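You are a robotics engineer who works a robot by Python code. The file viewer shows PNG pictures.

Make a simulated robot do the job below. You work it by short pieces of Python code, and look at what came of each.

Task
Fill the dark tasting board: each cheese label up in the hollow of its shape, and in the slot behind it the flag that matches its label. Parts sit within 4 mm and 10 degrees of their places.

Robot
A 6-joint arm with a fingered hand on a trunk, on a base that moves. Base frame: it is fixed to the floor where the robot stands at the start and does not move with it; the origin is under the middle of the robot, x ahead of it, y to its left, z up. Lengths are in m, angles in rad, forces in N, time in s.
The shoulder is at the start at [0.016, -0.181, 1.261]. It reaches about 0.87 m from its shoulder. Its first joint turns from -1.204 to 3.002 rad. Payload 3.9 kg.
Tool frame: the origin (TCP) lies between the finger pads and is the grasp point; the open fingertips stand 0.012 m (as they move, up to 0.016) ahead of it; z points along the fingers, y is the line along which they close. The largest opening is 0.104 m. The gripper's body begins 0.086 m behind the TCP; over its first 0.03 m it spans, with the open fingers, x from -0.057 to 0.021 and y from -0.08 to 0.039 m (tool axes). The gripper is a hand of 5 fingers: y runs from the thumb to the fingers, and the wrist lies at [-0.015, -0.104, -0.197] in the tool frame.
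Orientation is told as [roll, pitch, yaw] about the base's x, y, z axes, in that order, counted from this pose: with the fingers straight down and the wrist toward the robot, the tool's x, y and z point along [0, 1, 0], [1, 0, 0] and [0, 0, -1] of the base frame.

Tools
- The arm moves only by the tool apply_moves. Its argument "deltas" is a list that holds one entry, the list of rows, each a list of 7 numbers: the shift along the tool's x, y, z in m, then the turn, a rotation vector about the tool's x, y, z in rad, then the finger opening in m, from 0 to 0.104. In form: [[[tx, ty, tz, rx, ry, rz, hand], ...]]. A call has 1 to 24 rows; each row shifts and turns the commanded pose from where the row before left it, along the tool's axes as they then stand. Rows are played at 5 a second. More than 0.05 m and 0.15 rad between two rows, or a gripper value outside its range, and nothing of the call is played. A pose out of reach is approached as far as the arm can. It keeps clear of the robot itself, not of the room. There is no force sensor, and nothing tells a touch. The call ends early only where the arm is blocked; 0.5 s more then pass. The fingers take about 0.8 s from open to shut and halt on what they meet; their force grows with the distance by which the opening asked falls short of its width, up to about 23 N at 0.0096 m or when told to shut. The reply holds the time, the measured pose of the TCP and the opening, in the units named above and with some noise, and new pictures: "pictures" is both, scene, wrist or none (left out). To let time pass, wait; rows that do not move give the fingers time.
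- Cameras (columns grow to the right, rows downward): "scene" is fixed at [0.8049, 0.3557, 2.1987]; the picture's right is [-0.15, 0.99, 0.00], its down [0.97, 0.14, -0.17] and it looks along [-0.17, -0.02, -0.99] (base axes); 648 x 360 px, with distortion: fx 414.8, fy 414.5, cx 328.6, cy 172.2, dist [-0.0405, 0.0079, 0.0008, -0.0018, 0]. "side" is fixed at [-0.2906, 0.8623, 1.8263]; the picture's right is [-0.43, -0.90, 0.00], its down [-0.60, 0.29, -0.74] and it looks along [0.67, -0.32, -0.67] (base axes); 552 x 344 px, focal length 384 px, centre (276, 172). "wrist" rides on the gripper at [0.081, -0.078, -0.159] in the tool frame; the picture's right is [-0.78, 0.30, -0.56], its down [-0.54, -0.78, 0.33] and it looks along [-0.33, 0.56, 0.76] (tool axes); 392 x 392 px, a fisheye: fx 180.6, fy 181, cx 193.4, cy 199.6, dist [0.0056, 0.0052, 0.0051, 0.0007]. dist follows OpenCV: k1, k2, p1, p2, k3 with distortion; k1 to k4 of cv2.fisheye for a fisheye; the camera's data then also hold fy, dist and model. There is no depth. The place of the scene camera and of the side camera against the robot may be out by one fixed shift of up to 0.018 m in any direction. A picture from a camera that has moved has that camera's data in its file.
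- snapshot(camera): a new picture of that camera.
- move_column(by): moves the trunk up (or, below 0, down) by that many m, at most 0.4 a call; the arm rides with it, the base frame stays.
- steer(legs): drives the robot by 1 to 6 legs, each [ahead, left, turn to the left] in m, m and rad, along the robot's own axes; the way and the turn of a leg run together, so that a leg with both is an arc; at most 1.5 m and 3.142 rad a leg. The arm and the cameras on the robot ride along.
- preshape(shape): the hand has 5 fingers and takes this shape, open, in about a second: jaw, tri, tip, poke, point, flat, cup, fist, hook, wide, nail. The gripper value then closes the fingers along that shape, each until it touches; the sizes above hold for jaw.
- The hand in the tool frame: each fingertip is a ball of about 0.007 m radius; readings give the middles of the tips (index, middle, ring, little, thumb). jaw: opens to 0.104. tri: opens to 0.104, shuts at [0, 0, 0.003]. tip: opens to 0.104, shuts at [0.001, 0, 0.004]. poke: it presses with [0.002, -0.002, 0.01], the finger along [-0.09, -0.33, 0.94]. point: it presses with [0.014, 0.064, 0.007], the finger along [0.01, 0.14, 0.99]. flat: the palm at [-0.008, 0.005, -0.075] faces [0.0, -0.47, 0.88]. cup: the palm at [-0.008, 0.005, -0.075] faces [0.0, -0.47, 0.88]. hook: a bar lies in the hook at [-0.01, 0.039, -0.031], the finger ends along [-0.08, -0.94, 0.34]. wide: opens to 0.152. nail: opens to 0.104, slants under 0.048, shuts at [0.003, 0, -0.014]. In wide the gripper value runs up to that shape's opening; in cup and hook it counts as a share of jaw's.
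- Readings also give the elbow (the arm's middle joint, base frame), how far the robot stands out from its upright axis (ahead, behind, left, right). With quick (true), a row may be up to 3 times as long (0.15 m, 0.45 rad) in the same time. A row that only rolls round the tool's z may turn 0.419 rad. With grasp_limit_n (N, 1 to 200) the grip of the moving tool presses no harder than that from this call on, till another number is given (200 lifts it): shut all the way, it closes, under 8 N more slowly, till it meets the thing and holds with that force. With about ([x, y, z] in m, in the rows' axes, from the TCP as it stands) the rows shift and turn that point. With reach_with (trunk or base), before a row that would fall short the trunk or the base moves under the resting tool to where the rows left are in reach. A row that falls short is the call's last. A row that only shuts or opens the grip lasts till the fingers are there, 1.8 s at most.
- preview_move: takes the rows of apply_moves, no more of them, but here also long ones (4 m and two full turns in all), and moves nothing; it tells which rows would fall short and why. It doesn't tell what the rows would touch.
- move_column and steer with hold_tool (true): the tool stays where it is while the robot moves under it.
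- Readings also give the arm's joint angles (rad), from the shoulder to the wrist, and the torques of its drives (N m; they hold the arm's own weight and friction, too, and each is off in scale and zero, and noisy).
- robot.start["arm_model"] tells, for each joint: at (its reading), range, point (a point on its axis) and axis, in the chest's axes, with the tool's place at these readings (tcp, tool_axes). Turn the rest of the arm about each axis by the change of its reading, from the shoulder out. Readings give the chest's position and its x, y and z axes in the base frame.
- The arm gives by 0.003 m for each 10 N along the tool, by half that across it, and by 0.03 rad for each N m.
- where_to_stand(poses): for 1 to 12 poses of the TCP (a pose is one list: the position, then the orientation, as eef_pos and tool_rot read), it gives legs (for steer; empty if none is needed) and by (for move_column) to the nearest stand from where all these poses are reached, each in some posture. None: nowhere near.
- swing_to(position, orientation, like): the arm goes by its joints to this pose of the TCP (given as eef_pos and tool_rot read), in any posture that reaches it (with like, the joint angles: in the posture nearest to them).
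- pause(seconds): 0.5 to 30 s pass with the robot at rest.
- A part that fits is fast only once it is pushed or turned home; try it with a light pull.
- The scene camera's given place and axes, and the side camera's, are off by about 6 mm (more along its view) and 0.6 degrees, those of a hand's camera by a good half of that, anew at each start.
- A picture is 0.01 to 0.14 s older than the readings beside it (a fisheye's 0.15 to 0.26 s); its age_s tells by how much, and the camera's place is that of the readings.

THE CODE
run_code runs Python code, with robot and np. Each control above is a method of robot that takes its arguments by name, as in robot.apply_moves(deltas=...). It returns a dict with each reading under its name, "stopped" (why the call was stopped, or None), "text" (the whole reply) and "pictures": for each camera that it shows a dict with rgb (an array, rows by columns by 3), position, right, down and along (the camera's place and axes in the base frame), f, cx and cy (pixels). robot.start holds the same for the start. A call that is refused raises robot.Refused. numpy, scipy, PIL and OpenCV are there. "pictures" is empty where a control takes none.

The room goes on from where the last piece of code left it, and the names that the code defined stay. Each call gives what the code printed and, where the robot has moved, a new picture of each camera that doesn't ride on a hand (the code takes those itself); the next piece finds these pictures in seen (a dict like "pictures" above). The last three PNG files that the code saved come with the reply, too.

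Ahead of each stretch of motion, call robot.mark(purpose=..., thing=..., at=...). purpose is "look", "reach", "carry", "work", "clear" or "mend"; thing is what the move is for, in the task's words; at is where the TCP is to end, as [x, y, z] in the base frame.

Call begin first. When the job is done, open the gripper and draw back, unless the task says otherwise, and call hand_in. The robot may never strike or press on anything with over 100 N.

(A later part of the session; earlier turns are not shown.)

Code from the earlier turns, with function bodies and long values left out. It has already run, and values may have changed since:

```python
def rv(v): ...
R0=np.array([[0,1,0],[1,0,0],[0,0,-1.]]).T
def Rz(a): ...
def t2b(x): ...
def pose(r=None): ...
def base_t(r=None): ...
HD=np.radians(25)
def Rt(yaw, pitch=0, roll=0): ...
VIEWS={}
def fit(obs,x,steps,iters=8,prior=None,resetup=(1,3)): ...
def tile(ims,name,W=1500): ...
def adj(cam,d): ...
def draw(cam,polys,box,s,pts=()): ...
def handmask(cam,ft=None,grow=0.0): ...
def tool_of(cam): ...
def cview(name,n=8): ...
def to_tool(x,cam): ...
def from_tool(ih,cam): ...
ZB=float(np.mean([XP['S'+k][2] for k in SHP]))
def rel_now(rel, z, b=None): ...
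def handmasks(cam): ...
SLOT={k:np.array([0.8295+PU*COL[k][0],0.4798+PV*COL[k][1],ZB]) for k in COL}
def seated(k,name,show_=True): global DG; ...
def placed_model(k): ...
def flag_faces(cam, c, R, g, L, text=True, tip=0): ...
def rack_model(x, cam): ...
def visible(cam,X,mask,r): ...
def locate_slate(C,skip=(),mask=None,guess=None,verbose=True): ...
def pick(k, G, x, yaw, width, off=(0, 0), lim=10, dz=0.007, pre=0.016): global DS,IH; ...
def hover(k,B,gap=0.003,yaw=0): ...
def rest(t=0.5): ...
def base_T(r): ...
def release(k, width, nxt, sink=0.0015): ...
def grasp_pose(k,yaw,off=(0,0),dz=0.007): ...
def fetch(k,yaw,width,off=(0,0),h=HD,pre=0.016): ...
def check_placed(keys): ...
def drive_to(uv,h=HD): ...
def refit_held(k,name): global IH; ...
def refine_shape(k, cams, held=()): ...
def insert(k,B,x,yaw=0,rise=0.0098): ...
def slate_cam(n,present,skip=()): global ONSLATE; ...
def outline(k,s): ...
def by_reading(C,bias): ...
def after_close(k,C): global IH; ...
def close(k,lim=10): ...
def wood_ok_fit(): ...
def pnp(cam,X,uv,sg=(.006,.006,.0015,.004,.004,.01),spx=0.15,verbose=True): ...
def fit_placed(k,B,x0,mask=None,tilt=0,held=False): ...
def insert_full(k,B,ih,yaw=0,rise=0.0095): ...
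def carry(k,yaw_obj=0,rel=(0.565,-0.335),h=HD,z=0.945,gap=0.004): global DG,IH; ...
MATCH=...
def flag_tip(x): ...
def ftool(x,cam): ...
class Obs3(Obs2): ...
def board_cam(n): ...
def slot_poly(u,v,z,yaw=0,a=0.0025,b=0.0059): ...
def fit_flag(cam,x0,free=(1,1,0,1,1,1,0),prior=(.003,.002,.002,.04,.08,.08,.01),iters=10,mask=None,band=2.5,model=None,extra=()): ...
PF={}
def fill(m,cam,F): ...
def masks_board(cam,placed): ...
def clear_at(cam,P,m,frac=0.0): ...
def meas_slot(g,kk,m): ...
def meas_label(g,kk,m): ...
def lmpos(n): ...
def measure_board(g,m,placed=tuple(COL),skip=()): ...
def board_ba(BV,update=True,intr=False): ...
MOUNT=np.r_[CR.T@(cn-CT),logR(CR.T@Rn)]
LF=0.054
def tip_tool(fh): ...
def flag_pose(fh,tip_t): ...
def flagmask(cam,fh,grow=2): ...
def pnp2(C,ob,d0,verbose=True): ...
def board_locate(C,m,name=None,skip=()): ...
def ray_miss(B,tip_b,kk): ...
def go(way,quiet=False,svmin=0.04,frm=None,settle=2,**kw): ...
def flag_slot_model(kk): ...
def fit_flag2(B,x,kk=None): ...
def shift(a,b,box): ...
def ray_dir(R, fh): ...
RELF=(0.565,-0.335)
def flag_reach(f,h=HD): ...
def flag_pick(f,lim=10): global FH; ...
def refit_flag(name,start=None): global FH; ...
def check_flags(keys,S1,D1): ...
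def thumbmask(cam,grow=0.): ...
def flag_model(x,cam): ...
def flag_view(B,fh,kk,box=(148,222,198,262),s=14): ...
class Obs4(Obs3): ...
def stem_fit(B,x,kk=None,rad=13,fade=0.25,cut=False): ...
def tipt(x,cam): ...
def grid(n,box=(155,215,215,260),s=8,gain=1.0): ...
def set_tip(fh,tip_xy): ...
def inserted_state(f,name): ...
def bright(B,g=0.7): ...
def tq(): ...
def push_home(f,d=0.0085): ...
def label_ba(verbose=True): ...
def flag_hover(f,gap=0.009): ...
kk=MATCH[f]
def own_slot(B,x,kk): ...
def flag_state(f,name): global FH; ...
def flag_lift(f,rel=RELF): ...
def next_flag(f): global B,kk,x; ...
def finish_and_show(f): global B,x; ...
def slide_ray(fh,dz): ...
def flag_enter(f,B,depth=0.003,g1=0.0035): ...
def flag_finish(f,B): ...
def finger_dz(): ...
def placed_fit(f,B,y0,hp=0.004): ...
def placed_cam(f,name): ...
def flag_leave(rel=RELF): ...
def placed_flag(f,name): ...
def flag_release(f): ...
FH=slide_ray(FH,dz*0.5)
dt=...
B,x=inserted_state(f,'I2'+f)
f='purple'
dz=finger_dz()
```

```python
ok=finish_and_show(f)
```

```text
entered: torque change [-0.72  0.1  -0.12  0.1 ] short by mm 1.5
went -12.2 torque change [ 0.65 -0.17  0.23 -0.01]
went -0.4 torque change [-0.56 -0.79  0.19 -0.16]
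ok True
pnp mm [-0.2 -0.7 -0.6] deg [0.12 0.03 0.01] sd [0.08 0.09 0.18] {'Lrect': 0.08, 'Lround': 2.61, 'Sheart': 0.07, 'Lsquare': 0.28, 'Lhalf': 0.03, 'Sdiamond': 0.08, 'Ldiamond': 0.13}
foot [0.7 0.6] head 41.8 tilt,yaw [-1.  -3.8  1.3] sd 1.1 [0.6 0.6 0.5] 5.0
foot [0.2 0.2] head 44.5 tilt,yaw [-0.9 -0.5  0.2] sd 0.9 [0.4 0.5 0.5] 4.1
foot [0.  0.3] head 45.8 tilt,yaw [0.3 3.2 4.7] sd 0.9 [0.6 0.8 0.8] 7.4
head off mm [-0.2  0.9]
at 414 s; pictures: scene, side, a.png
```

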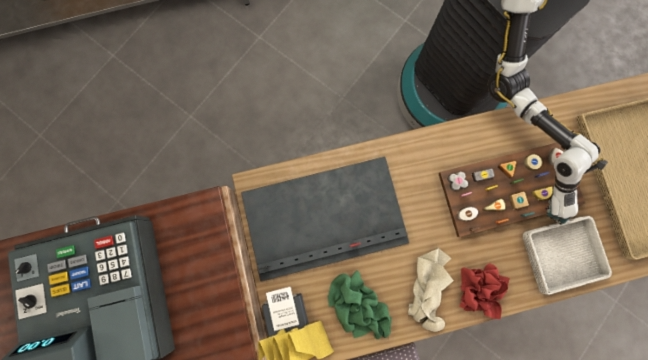

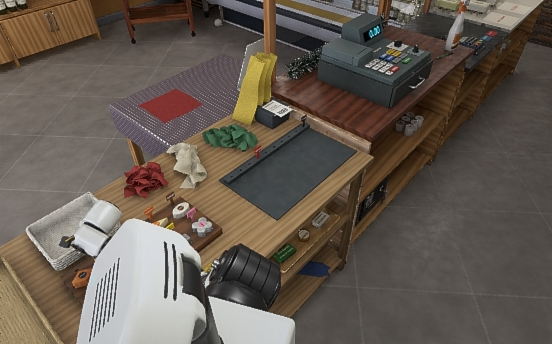

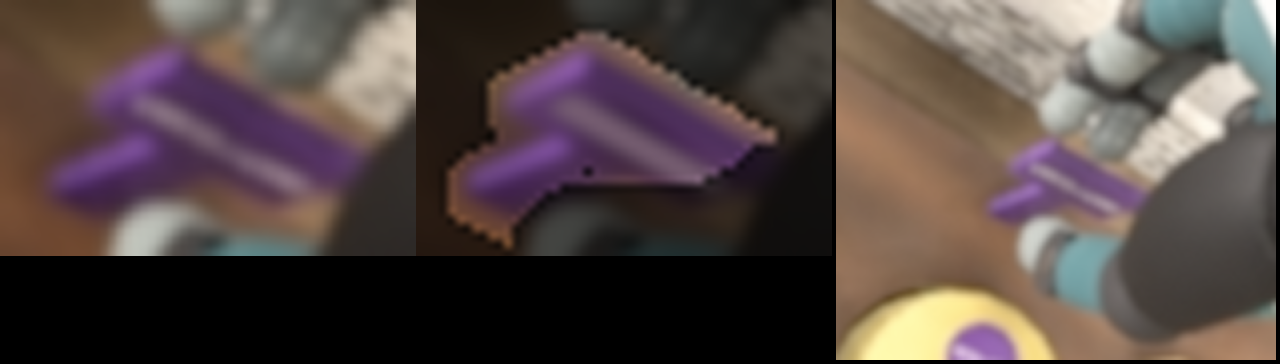

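```python
f='red'; next_flag(f); dz=finger_dz()
```

```text
t 415.6 tcp_t [0.8972 0.782  0.9382] rpy_t [ 0.17 -0.11 -0.15] w 0.0259 base [0.245  0.8478 0.4353] q [ 0.51  0.18  1.64 -0.08 -1.53  0.38]
t 420.9 tcp_t [0.8895 0.1052 0.9387] rpy_t [ 0.17  0.   -0.04] w 0.0259 base [0.2361 0.1749 0.4373] q [ 0.52  0.18  1.64 -0.08 -1.54  0.38]
t 422.2 tcp_t [0.8982 0.0966 0.8896] rpy_t [ 0.06  0.11 -0.1 ] w 0.0234 base [0.2361 0.175  0.4373] q [ 0.46  0.2   1.54 -0.06 -1.39  0.4 ]
grip 424.0 0.0011 [ 0.0077  0.0067  0.0041 -0.0089  0.0075  0.003  -0.0001 -0.0078  0.0015]
in rack head [ 0.9 -0.3  3.7] rot [-0.6 -0.9 -0.2] L 43.0 tip [ 0.18  0.11 46.7 ] foot-map [ 2.3 -1.7] 9.6
t 425.7 tcp_t [0.8893 0.1101 0.9761] rpy_t [-0.06 -3.27 -0.1 ] w 0.001 base [0.2361 0.175  0.4373] q [ 0.55  0.16  1.71 -0.12 -1.58  0.36]
Lred head [ 1.2 -0.6  3.7] rot [ 2.3  1.  -1.3] L 54.0 tip [ 2.09 -2.72 57.64] 9.0 4.1
half head height 42.9 tilt [-1.2  0.9] [2.0, 5.8]
t 430.1 tcp_t [0.8289 0.8313 0.9763] rpy_t [-0.06 -3.04 -0.5 ] w 0.0003 base [0.1782 0.8953 0.4293] q [ 0.55  0.16  1.71 -0.12 -1.58  0.36]
Ared head [ 0.9 -0.9  3.7] rot [ 1.4  1.1 -0.8] L 54.0 tip [ 1.94 -2.23 57.65] 6.8 3.6
t 431.8 tcp_t [0.8341 0.829  0.912 ] rpy_t [-0.8  -1.43 -0.9 ] w 0.0003 base [0.1781 0.8952 0.4293] q [ 0.48  0.15  1.59 -0.13 -1.43  0.39]
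pnp mm [-0.9 -1.3  0.2] deg [-0.   -0.04 -0.06] sd [0.12 0.15 0.29] {'Ltri': 0.18, 'Lround': 0.14, 'Lheart': 0.03, 'Sdiamond': 0.02}
own slot off mm [0.39 0.31] [0.1  0.18] 2.7
pnp mm [-1.  -1.4  0.1] deg [-0.02 -0.07 -0.03] sd [0.13 0.15 0.3 ] {'Ltri': 0.17, 'Lround': 0.12, 'Lheart': 0.1, 'Sdiamond': 0.04, 'Sheart': 0.3}
whole head [ 1.4 -0.9  3.7] rot [ 1.9  1.3 -0.5] L 54.0 tip [ 2.59 -2.67 57.62] 9.9 | stem tip [ 2.45 -2.78 57.62] sd [0.23 0.26] fade 0.3 3.2 | before [ 1.9 -2.2 57.6]
tip err mm [ 2.04 -1.84  7.49] ray miss [ 4.79 -4.76] yaw,tilt [-0.4  0.4  0.2] torq [14.85  7.14 -0.98  0.67]
fingers y -0.68 vision y -0.98 dz mm 0.6 tips [[8.7, 6.4, 4.0], [-7.4, 7.3, 3.1], [0.7, -8.2, 3.4]]
at 432 s; pictures: scene, side, a.png
```

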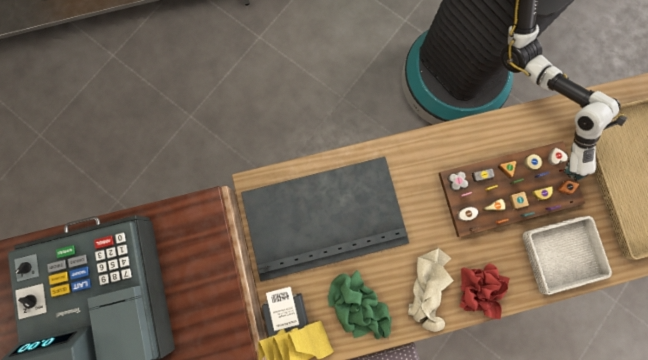

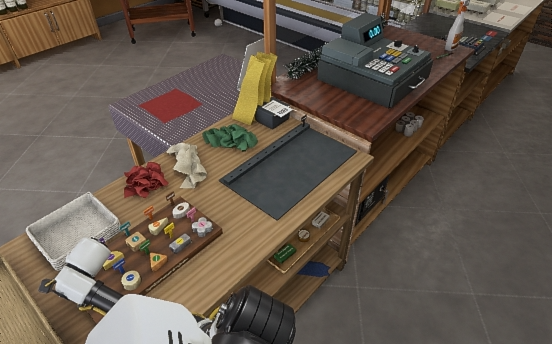

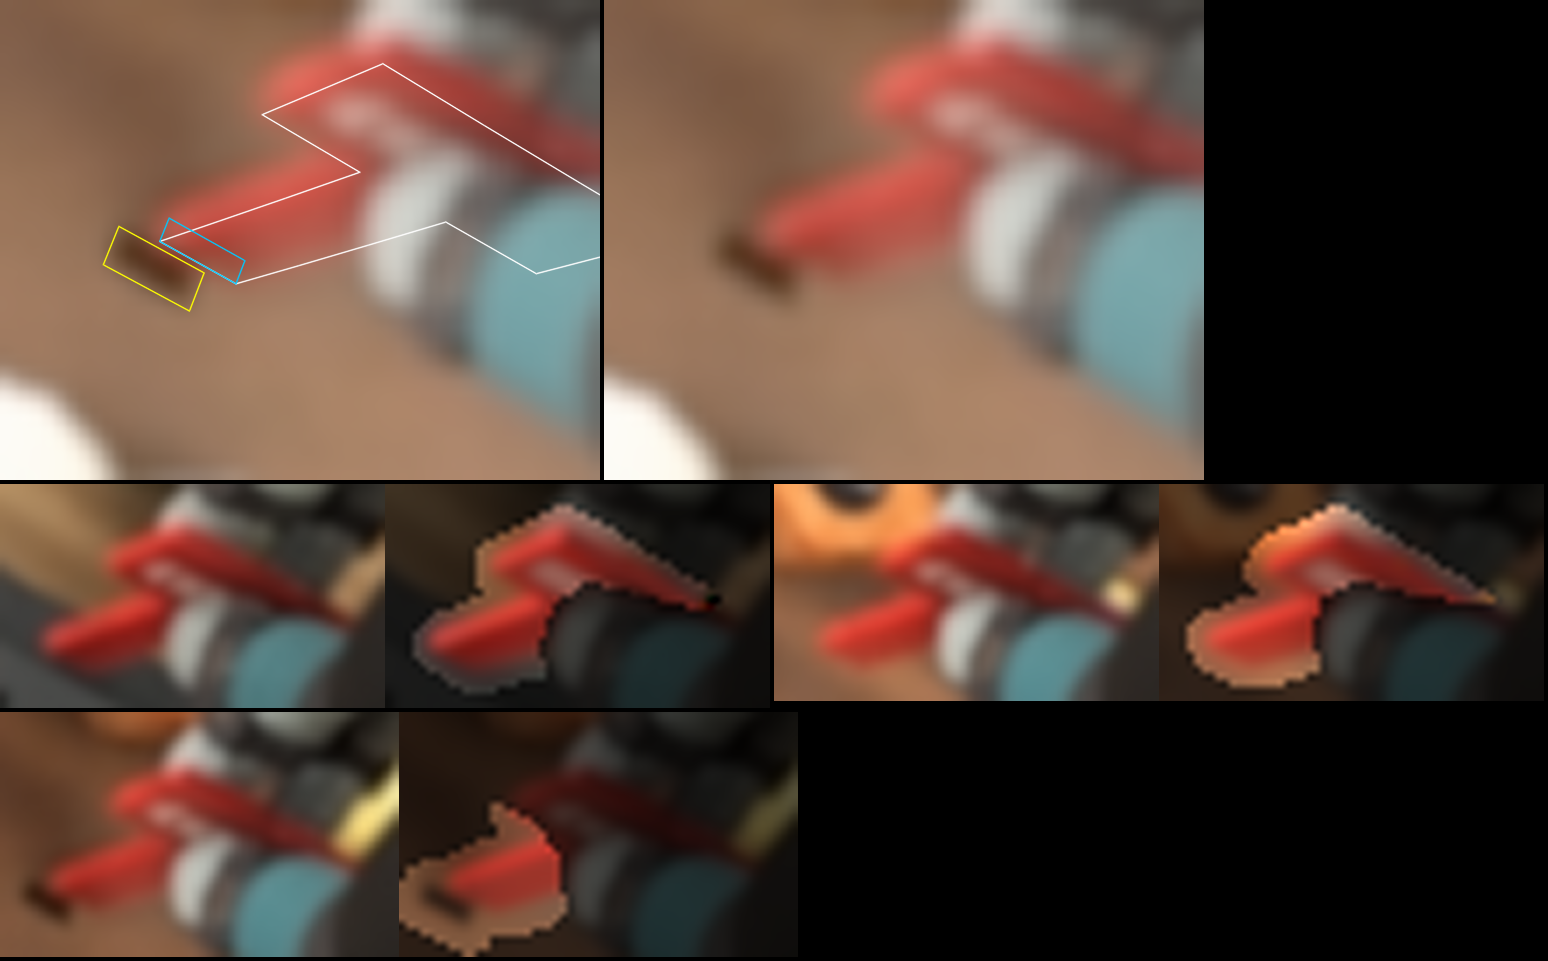

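```python
s_,ssd,o3=own_slot(B,x,kk); off=s_-SLOT[kk][:2]; print('slot seen off',off*1000)
want=np.array([2.3,-2.6,57.62])/1000; FH=(FH[0]+(want-tip_tool(FH)),FH[1])
keep=SLOT[kk].copy(); SLOT[kk]=keep+np.r_[np.clip(off,-0.0005,0.0005)*0.8,0]
try: ok=finish_and_show(f)
finally: SLOT[kk]=keep
```

```text
slot seen off [0.29  0.219]
entered: torque change [-0.29 -0.28  0.    0.13] short by mm -0.3
went -9.9 torque change [-0.1  -0.24  0.   -0.18]
went -0.3 torque change [-1.74 -0.58  0.18 -0.23]
ok True
pnp mm [-0.9 -1.8 -0. ] deg [-0.    0.    0.04] sd [0.15 0.34 0.66] {'Lround': 0.08, 'Lheart': 0.01}
foot [-0.8 -0.1] head 46.6 tilt,yaw [-0.9 -2.9  2. ] sd 1.1 [0.5 0.5 0.5] 3.8
foot [-1.  -0.1] head 43.7 tilt,yaw [ 0.4 -1.   2.3] sd 1.0 [0.4 0.7 0.4] 3.8
foot [-0.2  0.3] head 47.1 tilt,yaw [-1.1  0.8  2.7] sd 1.0 [0.8 0.8 0.7] 7.2
head off mm [-3.2  0.6]
at 438 s; pictures: scene, side, a.png
```

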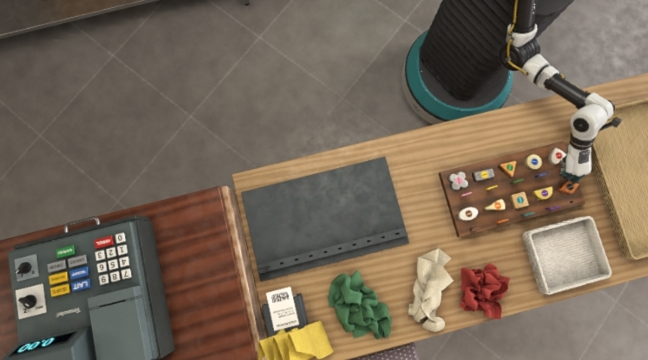

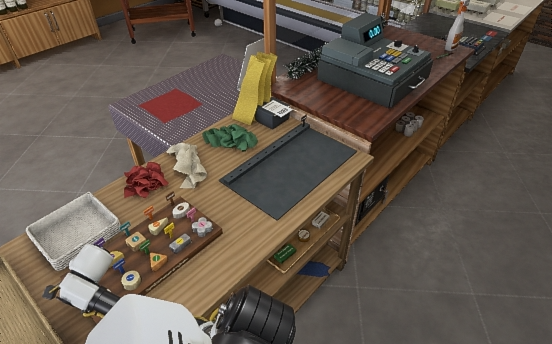

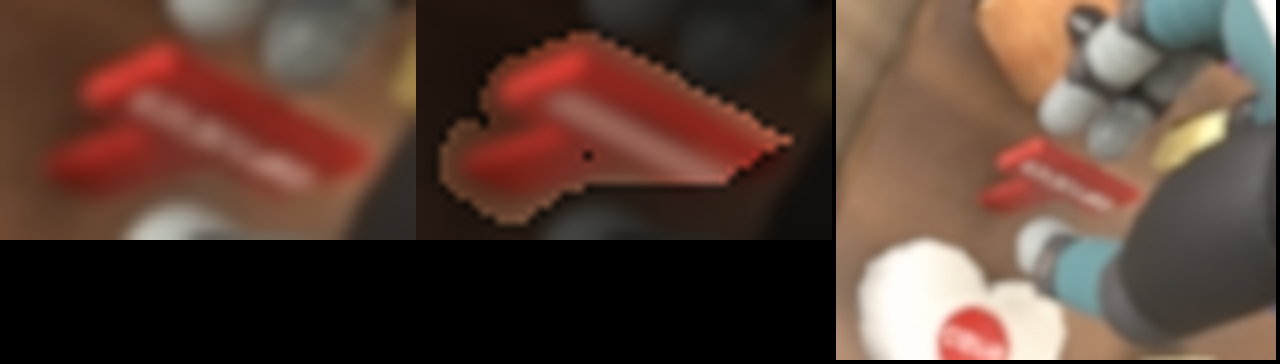

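```python
Bo=placed_cam(f,'O2'+f); y,o,xx_=placed_fit(f,Bo,[*SLOT[kk][:2],0.043,0,0,0],hp=0.001); PF[kk]=xx_
f='black'; next_flag(f); dz=finger_dz()
```

```text
pnp mm [-0.9 -1.8 -0. ] deg [-0.    0.    0.03] sd [0.15 0.34 0.66] {'Lround': 0.06, 'Lheart': 0.01}
foot [-0.8  0.2] head 44.0 tilt,yaw [ 0.6 -1.2  2.1] sd 0.7 [0.5 0.5 0.5] 3.9
t 439.0 tcp_t [0.8328 0.8236 0.9402] rpy_t [-0.57 -0.06 -0.04] w 0.0273 base [0.1782 0.8953 0.4293] q [ 0.52  0.18  1.64 -0.08 -1.54  0.36]
t 446.2 tcp_t [ 0.8932 -0.1801  0.9404] rpy_t [-0.34  0.    0.65] w 0.0273 base [ 0.2421 -0.1167  0.4443] q [ 0.52  0.18  1.63 -0.09 -1.53  0.36]
t 447.4 tcp_t [ 0.8964 -0.1878  0.8894] rpy_t [0.   0.06 0.13] w 0.0213 base [ 0.242  -0.1165  0.4443] q [ 0.46  0.19  1.55 -0.07 -1.39  0.4 ]
grip 448.8 0.0 [ 0.0092  0.0036  0.0042 -0.0083  0.0063  0.0043  0.0004 -0.0086  0.0032]
in rack head [-2.1 -2.2  3.4] rot [-3.   3.7 -1.4] L 43.0 tip [ 0.78 -0.01 46.25] foot-map [0.1 1.1] 6.8
t 450.8 tcp_t [ 0.9398 -0.2216  0.9756] rpy_t [ 0.   -2.92 -0.33] w 0.0 base [ 0.242  -0.1165  0.4443] q [ 0.62  0.31  1.54  0.03 -1.49  0.36]
Lblack head [-0.9 -3.   3.4] rot [ 2.5  2.  -2.4] L 54.0 tip [ 0.94 -5.42 57.28] 12.8 13.8
heart head height 42.2 tilt [-0.4 -0.7] [2.0, 5.4]
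t 456.4 tcp_t [0.9464 0.8211 0.9743] rpy_t [-0.06 -3.15 -0.61] w 0.0 base [0.2468 0.9372 0.4333] q [ 0.61  0.32  1.54  0.03 -1.48  0.36]
Ablack head [-4.4  1.   3.6] rot [ 8.1  2.9 -1.8] L 54.0 tip [-1.85 -6.61 56.98] 10.5 12.2
t 458.0 tcp_t [0.9414 0.8354 0.9125] rpy_t [-2.64 -7.91 -1.64] w 0.0 base [0.2469 0.9371 0.4333] q [ 0.49  0.23  1.5  -0.14 -1.27  0.41]
pnp mm [-0.4  0.7  1.5] deg [ 0.05 -0.03 -0.03] sd [0.16 0.25 0.37] {'Ltri': 0.16, 'Lround': 0.11, 'Lheart': 2.72, 'Lsquare': 0.05, 'Lhalf': 0.04, 'Ldiamond': 0.1}
own slot off mm [0.3  0.47] [0.07 0.14] 2.8
pnp mm [-0.4  0.2  1. ] deg [ 0.01 -0.02 -0.04] sd [0.18 0.17 0.26] {'Ltri': 0.12, 'Lround': 0.21, 'Lheart': 2.99, 'Lsquare': 0.13, 'Lhalf': 0.08, 'Ldiamond': 0.27, 'Sdiamond': 0.1}
whole head [-5.5  1.3  3.7] rot [ 8.   3.8 -2.6] L 54.0 tip [-2.09 -6.31 57.02] 11.5 | stem tip [-1.4  -6.11 57.03] sd [0.16 0.21] fade 0.39 4.5 | before [-1.9 -6.6 57. ]
tip err mm [2.82 0.58 9.39] ray miss [ 7.31 -3.85] yaw,tilt [0.8 1.1 0.1] torq [15.49  7.19 -1.04  0.74]
fingers y -1.8 vision y 1.51 dz mm -7.0 tips [[9.4, 3.9, 5.4], [-9.0, 6.1, 3.7], [1.0, -8.6, 2.2]]
at 458 s; pictures: scene, side, a.png
```

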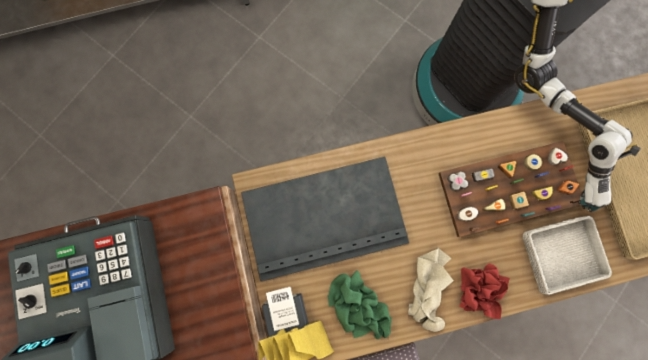

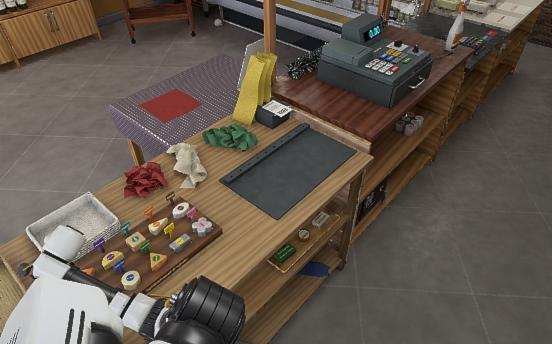

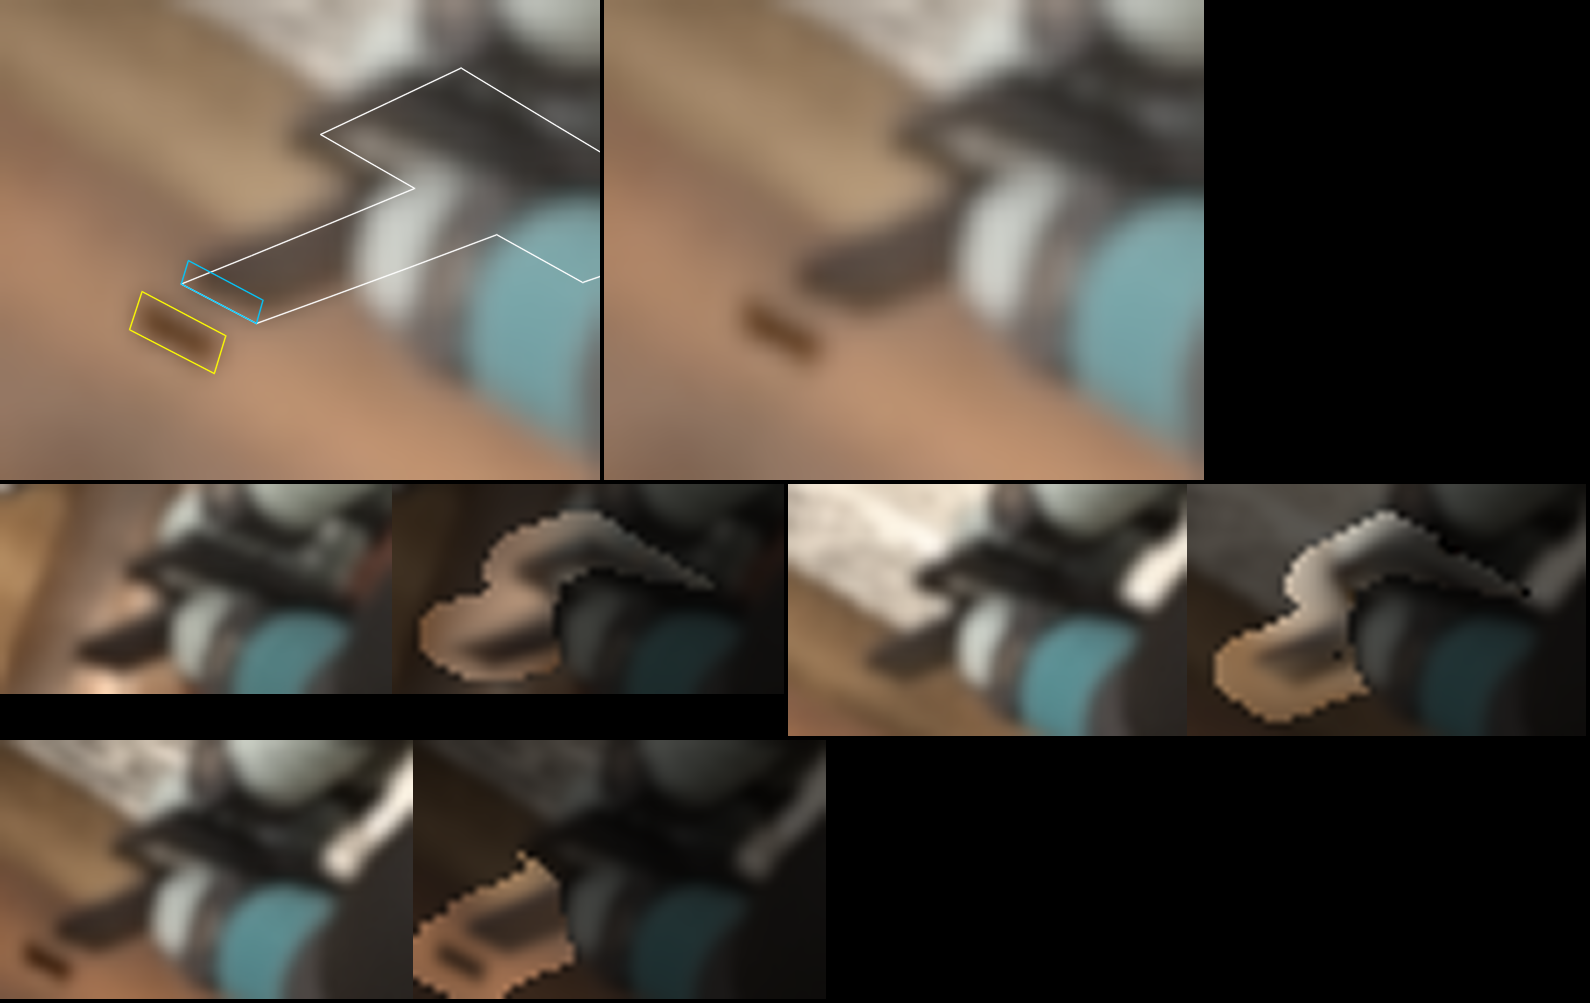

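```python
def fit_pinched(C,hx,rot,hz=0.0034,hy=-0.0018,kk=None,iters=14):
    base=flag_slot_model(kk) if kk else flag_model
    tox=lambda y:np.r_[from_tool((y[:3],rv(y[3:6])@R0.T),C),LF]
    y=np.r_[hx,hy,hz,np.radians(rot)]; a,bm=handmasks(C)
    o=Obs3(C,lambda y,cam:base(tox(y),cam),y,band=2.5,pad=5,mask=thumbmask(C),rbf=('bg','face','eside'),sp=8,scale=8,extra=[bm])
    y,sd=fit([o],y,[.0003,.0003,.0005,.008,.008,.02],iters=iters,prior=[.002,.0003,.0008,.06,.06,.03],resetup=(1,3,5,8))
    print(ftool(tox(y),C),round(o.mse,1)); return y,o,tox(y)
CA=adj(VIEWS['Ablack'],MOUNT); out=[]; RES={}
for nm,C,k_ in (('A',CA,None),('H',B,kk)):
    res=[fit_pinched(C,hx,(rx,0,-2),kk=k_) for hx in (-0.001,-0.003) for rx in (3,5.5)]
    RES[nm]=res; y,o,xx_=min(res,key=lambda r:r[1].mse)
    out+=flag_view(bright(C,0.55),to_tool(xx_,C),kk,box=(152,218,207,258),s=13)
tile(out,'a.png',1500)
```

```text
head [-1.3 -1.8  3.9] rot [ 3.6 -2.  -3.5] L 54.0 tip [-3.35 -5.21 57.77] 11.6
head [-1.  -1.9  3.4] rot [ 3.7 -2.1 -4. ] L 54.0 tip [-3.15 -5.31 57.22] 11.0
head [-1.2 -2.1  3.6] rot [ 3.5 -2.  -3. ] L 54.0 tip [-3.13 -5.34 57.47] 11.0
head [-1.2 -2.   3.7] rot [ 3.5 -2.2 -3.1] L 54.0 tip [-3.38 -5.24 57.53] 11.0
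head [-0.5 -2.   4.2] rot [ 3.8 -1.8 -2.7] L 54.0 tip [-2.33 -5.54 58.08] 13.4
head [-0.8 -2.   4.4] rot [ 4.  -1.4 -2.8] L 54.0 tip [-2.19 -5.68 58.23] 13.5
head [-0.7 -2.1  4.2] rot [ 3.8 -1.7 -2.7] L 54.0 tip [-2.38 -5.55 58.04] 13.5
head [-0.6 -2.   4.2] rot [ 4.1 -1.8 -2.7] L 54.0 tip [-2.32 -5.77 58.01] 13.4
at 458 s; pictures: a.png
```

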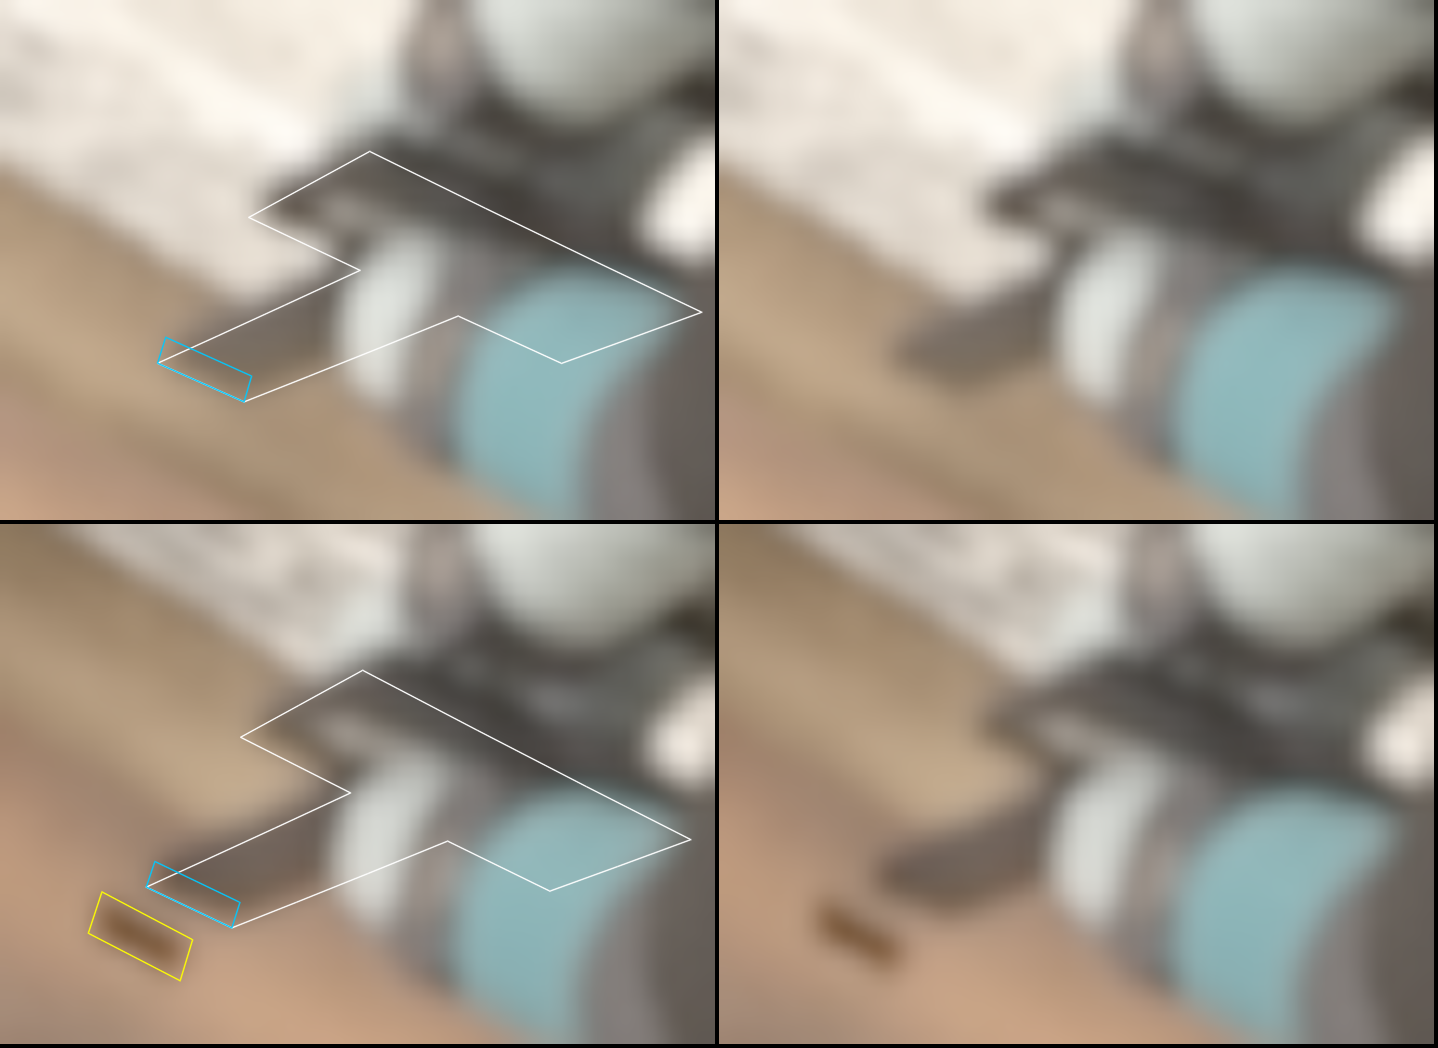

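```python
y,o,xx_=min(RES['H'],key=lambda r:r[1].mse)
xs,sd,o2,y2=stem_fit(B,xx_,kk); xs,sd,o2,y2=stem_fit(B,xs,kk); print('stem',tipt(xs,B),y2[-1].round(2),round(o2.mse,1),np.degrees(xs[3:6]).round(1),'whole',np.degrees(xx_[3:6]).round(1))
x=xx_.copy(); x[:3]+=(flag_tip(xs)-flag_tip(x))*0.6; FH=to_tool(x,B); print('tip',tip_tool(FH)*1000,(flag_tip(x)-SLOT[kk])*1000)
pt,Rp=flag_pose(FH,SLOT[kk]+[0.002,-0.001,0.0075])
robot.mark(purpose='carry',thing='black flag',at=flag_pose(FH,SLOT[kk]-[0,0,0.012])[0].tolist())
go([(pt,Rp,0.0,0.004)],frm=tool_of(B),settle=4,w=0.05)
C=cview('H2black'); B=board_locate(C,handmask(C)|flagmask(C,FH),'H2black')
res=[fit_pinched(B,hx,(rx,-1.5,-2.5),hz=0.004,kk=kk) for hx in (-0.0005,-0.002) for rx in (3,5)]
y,o,xx_=min(res,key=lambda r:r[1].mse)
xs,sd,o2,y2=stem_fit(B,xx_,kk); xs,sd,o2,y2=stem_fit(B,xs,kk); print('stem',tipt(xs,B),y2[-1].round(2),round(o2.mse,1),np.degrees(xs[3:6]).round(1),'whole',np.degrees(xx_[3:6]).round(1))
s_,ssd,o3=own_slot(B,xs,kk); print('own slot off mm',((s_-SLOT[kk][:2])*1000).round(2),(ssd*1000).round(2),round(o3.mse,1))
x=xx_.copy(); x[:3]+=(flag_tip(xs)-flag_tip(x))*0.6; FH=to_tool(x,B); print('tip',tip_tool(FH)*1000,(flag_tip(x)-SLOT[kk])*1000); dz=finger_dz()
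tile(flag_view(bright(B),FH,kk,box=(152,218,207,258),s=13)+[o2.vis(y2,7),o.vis(y,7)],'a.png',1500)
```

```text
stem [-1.82 -5.94 57.97] 0.41 4.1 [ 0.6 -3.5 -3.3] whole [ 0.6 -4.5 -3.8]
tip [-2.0213 -5.8711 57.9872] [ 3.1613 -0.0985  8.5016]
t 459.7 tcp_t [0.9429 0.8302 0.9137] rpy_t [ 1.55 -4.24 -2.68] w 0.0 base [0.2469 0.9371 0.4333] q [ 0.51  0.28  1.48 -0.02 -1.31  0.44]
pnp mm [ 0.3 -0.7 -0.9] deg [0.14 0.02 0.14] sd [0.16 0.24 0.4 ] {'Ltri': 0.1, 'Lround': 0.36, 'Lheart': 0.21, 'Lhalf': 0.22, 'Ldiamond': 0.0}
head [-1.  -1.8  4.7] rot [ 3.4 -1.6 -2. ] L 54.0 tip [-2.59 -4.98 58.61] 12.3
head [-1.  -2.   4.6] rot [ 3.2 -1.8 -1.4] L 54.0 tip [-2.76 -4.92 58.52] 12.4
head [-1.  -2.1  4.5] rot [ 3.1 -1.4 -1.4] L 54.0 tip [-2.32 -4.98 58.44] 12.5
head [-0.8 -1.9  4.2] rot [ 3.4 -1.6 -2.8] L 54.0 tip [-2.39 -5.07 58.08] 12.5
stem [-2.14 -5.46 58.59] 0.47 4.0 [-0.5  0.6 -0.8] whole [-0.5  0.  -1.1]
own slot off mm [-0.26 -0.16] [0.06 0.13] 2.6
tip [-2.3199 -5.2706 58.5998] [ 2.59   -2.0587  7.0133]
fingers y -1.8 vision y -2.1 dz mm 0.6 tips [[9.4, 3.9, 5.4], [-9.0, 6.1, 3.7], [1.0, -8.6, 2.2]]
at 460 s; pictures: scene, side, a.png
```

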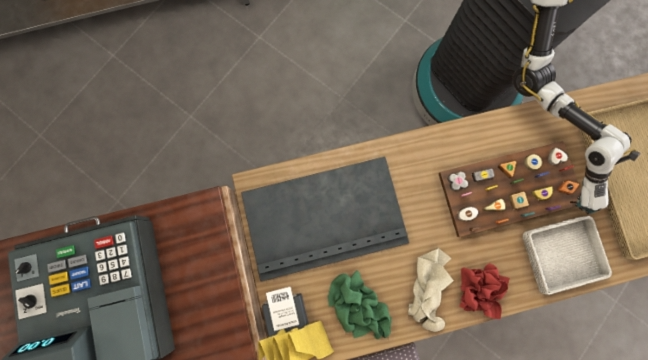

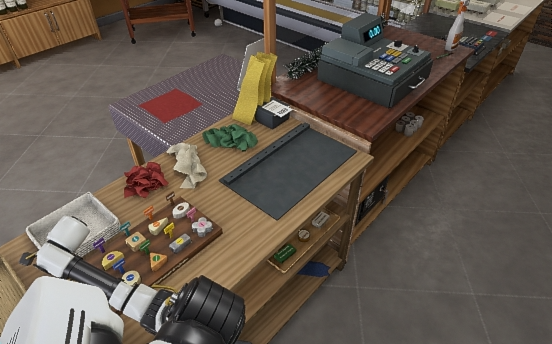

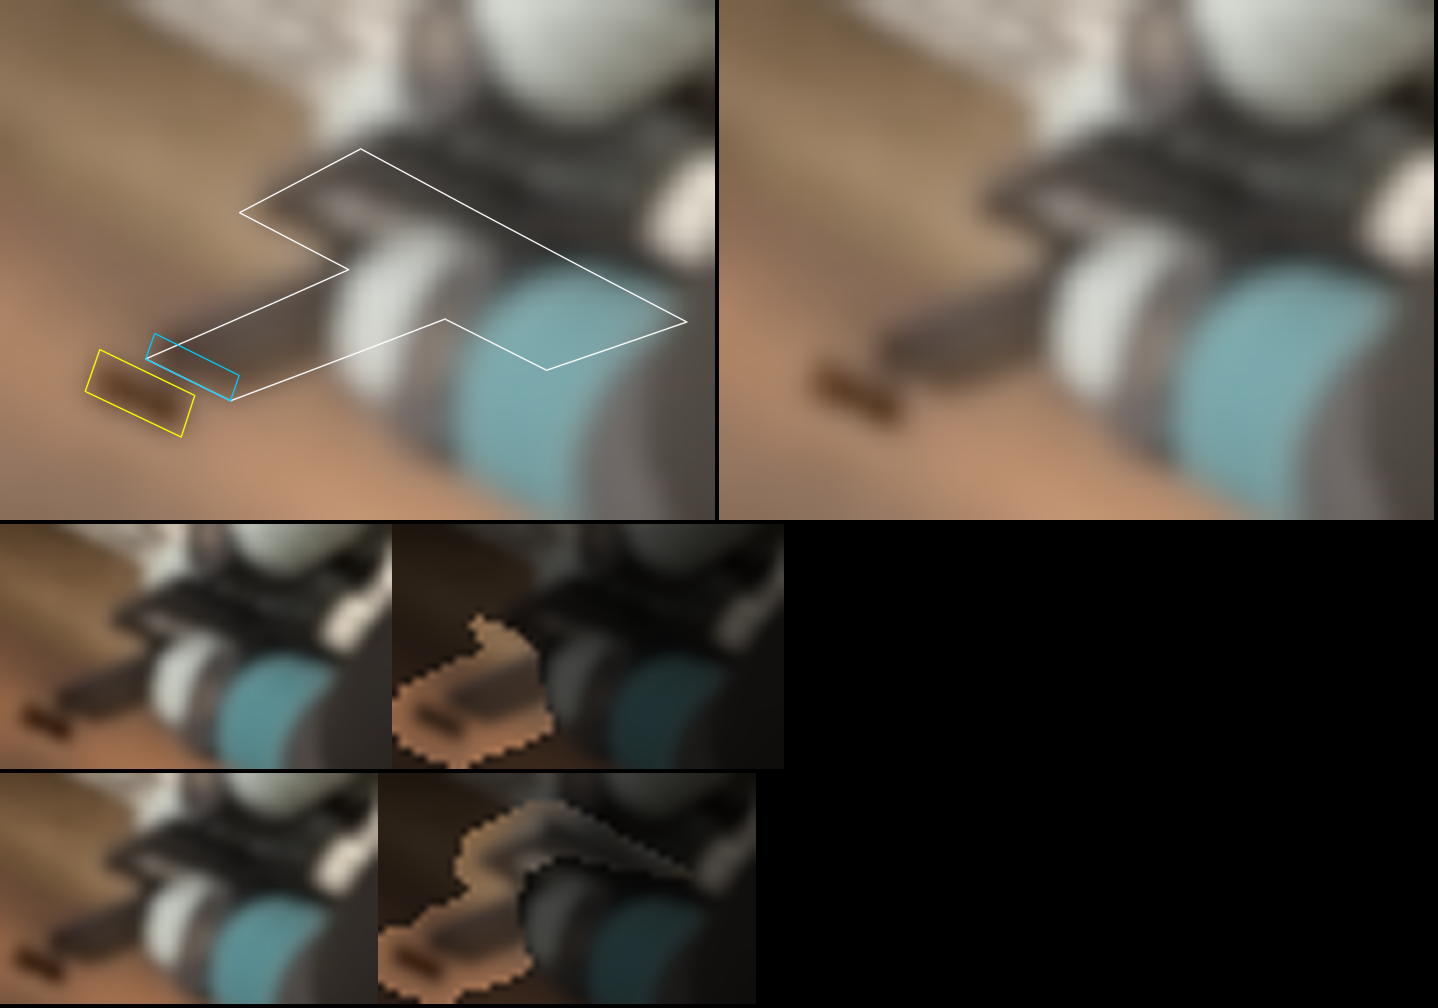

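```python
off=s_-SLOT[kk][:2]
keep=SLOT[kk].copy(); SLOT[kk]=keep+np.r_[np.clip(off,-0.0005,0.0005)*0.8,0]
try: ok=finish_and_show(f)
finally: SLOT[kk]=keep
```

```text
entered: torque change [ 0.17  0.09  0.   -0.04] short by mm -1.4
went -11.5 torque change [-0.54  0.17  0.02  0.05]
went 0.3 torque change [-0.75 -1.49  0.31 -0.26]
ok True
pnp mm [-1.  -1.7 -0.5] deg [ 0.15  0.03 -0.02] sd [0.13 0.24 0.38] {'Ltri': 0.07, 'Lheart': 2.99, 'Lhalf': 0.09, 'Ldiamond': 0.16}
foot [-0.9  0.6] head 42.5 tilt,yaw [ 0.8 -2.   3. ] sd 1.1 [0.6 0.6 0.6] 3.0
foot [-0.2  0.4] head 52.5 tilt,yaw [-3.3 -3.8  1.1] sd 1.5 [0.7 0.8 0.7] 5.5
foot [0.5 0.3] head 48.6 tilt,yaw [-1.2  0.2  3.6] sd 1.3 [0.8 0.8 0.6] 7.9
head off mm [-2.4  0.1]
at 470 s; pictures: scene, side, a.png
```

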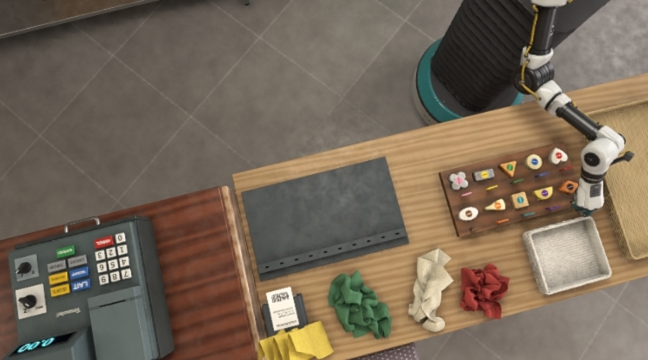

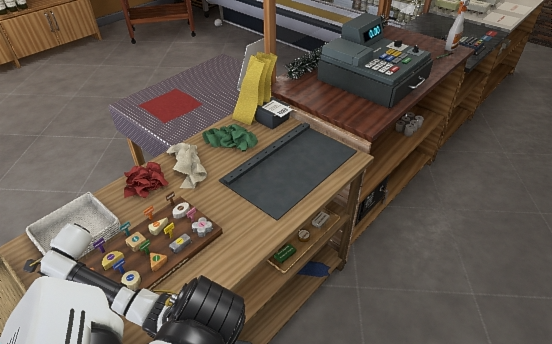

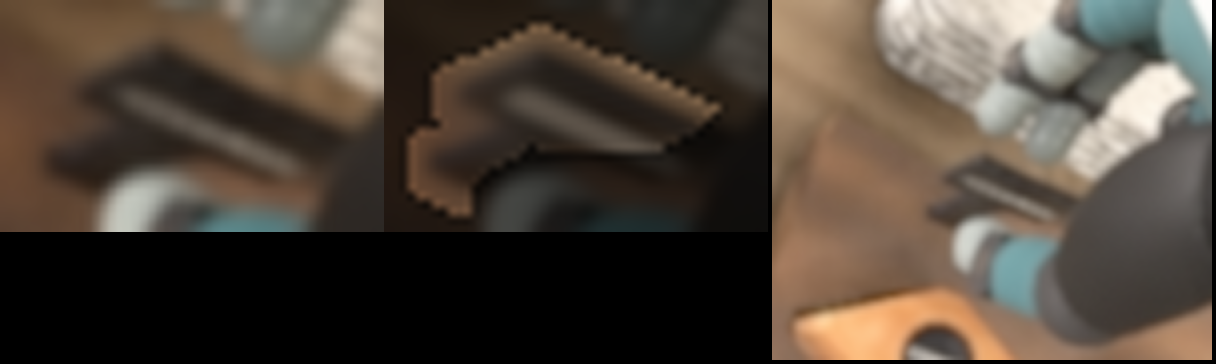

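```python
p,R=pose(); b=base_t(); tgt=rel_now(RELF,1.02)
robot.mark(purpose='clear',thing='black flag',at=tgt.tolist())
go([(p+[0,0,0.03],R,0.026,0.02),(p+[0,0,0.06]+t2b([-0.01,0.01,0]),R,0.035),(tgt,Rz(b[2]-HD)@Rt(0),0.06)],settle=3)
C=cview('End1'); 
tile([draw(bright(C,0.8),[],(0,100,392,392),4)],'a.png',1600)
```

```text
t 472.0 tcp_t [0.8999 0.8689 1.0201] rpy_t [ 0.06  0.23 -0.44] w 0.0589 base [0.2469 0.9371 0.4333] q [ 0.67  0.18  1.7  -0.08 -1.74  0.34]
at 472 s; pictures: scene, side, a.png
```

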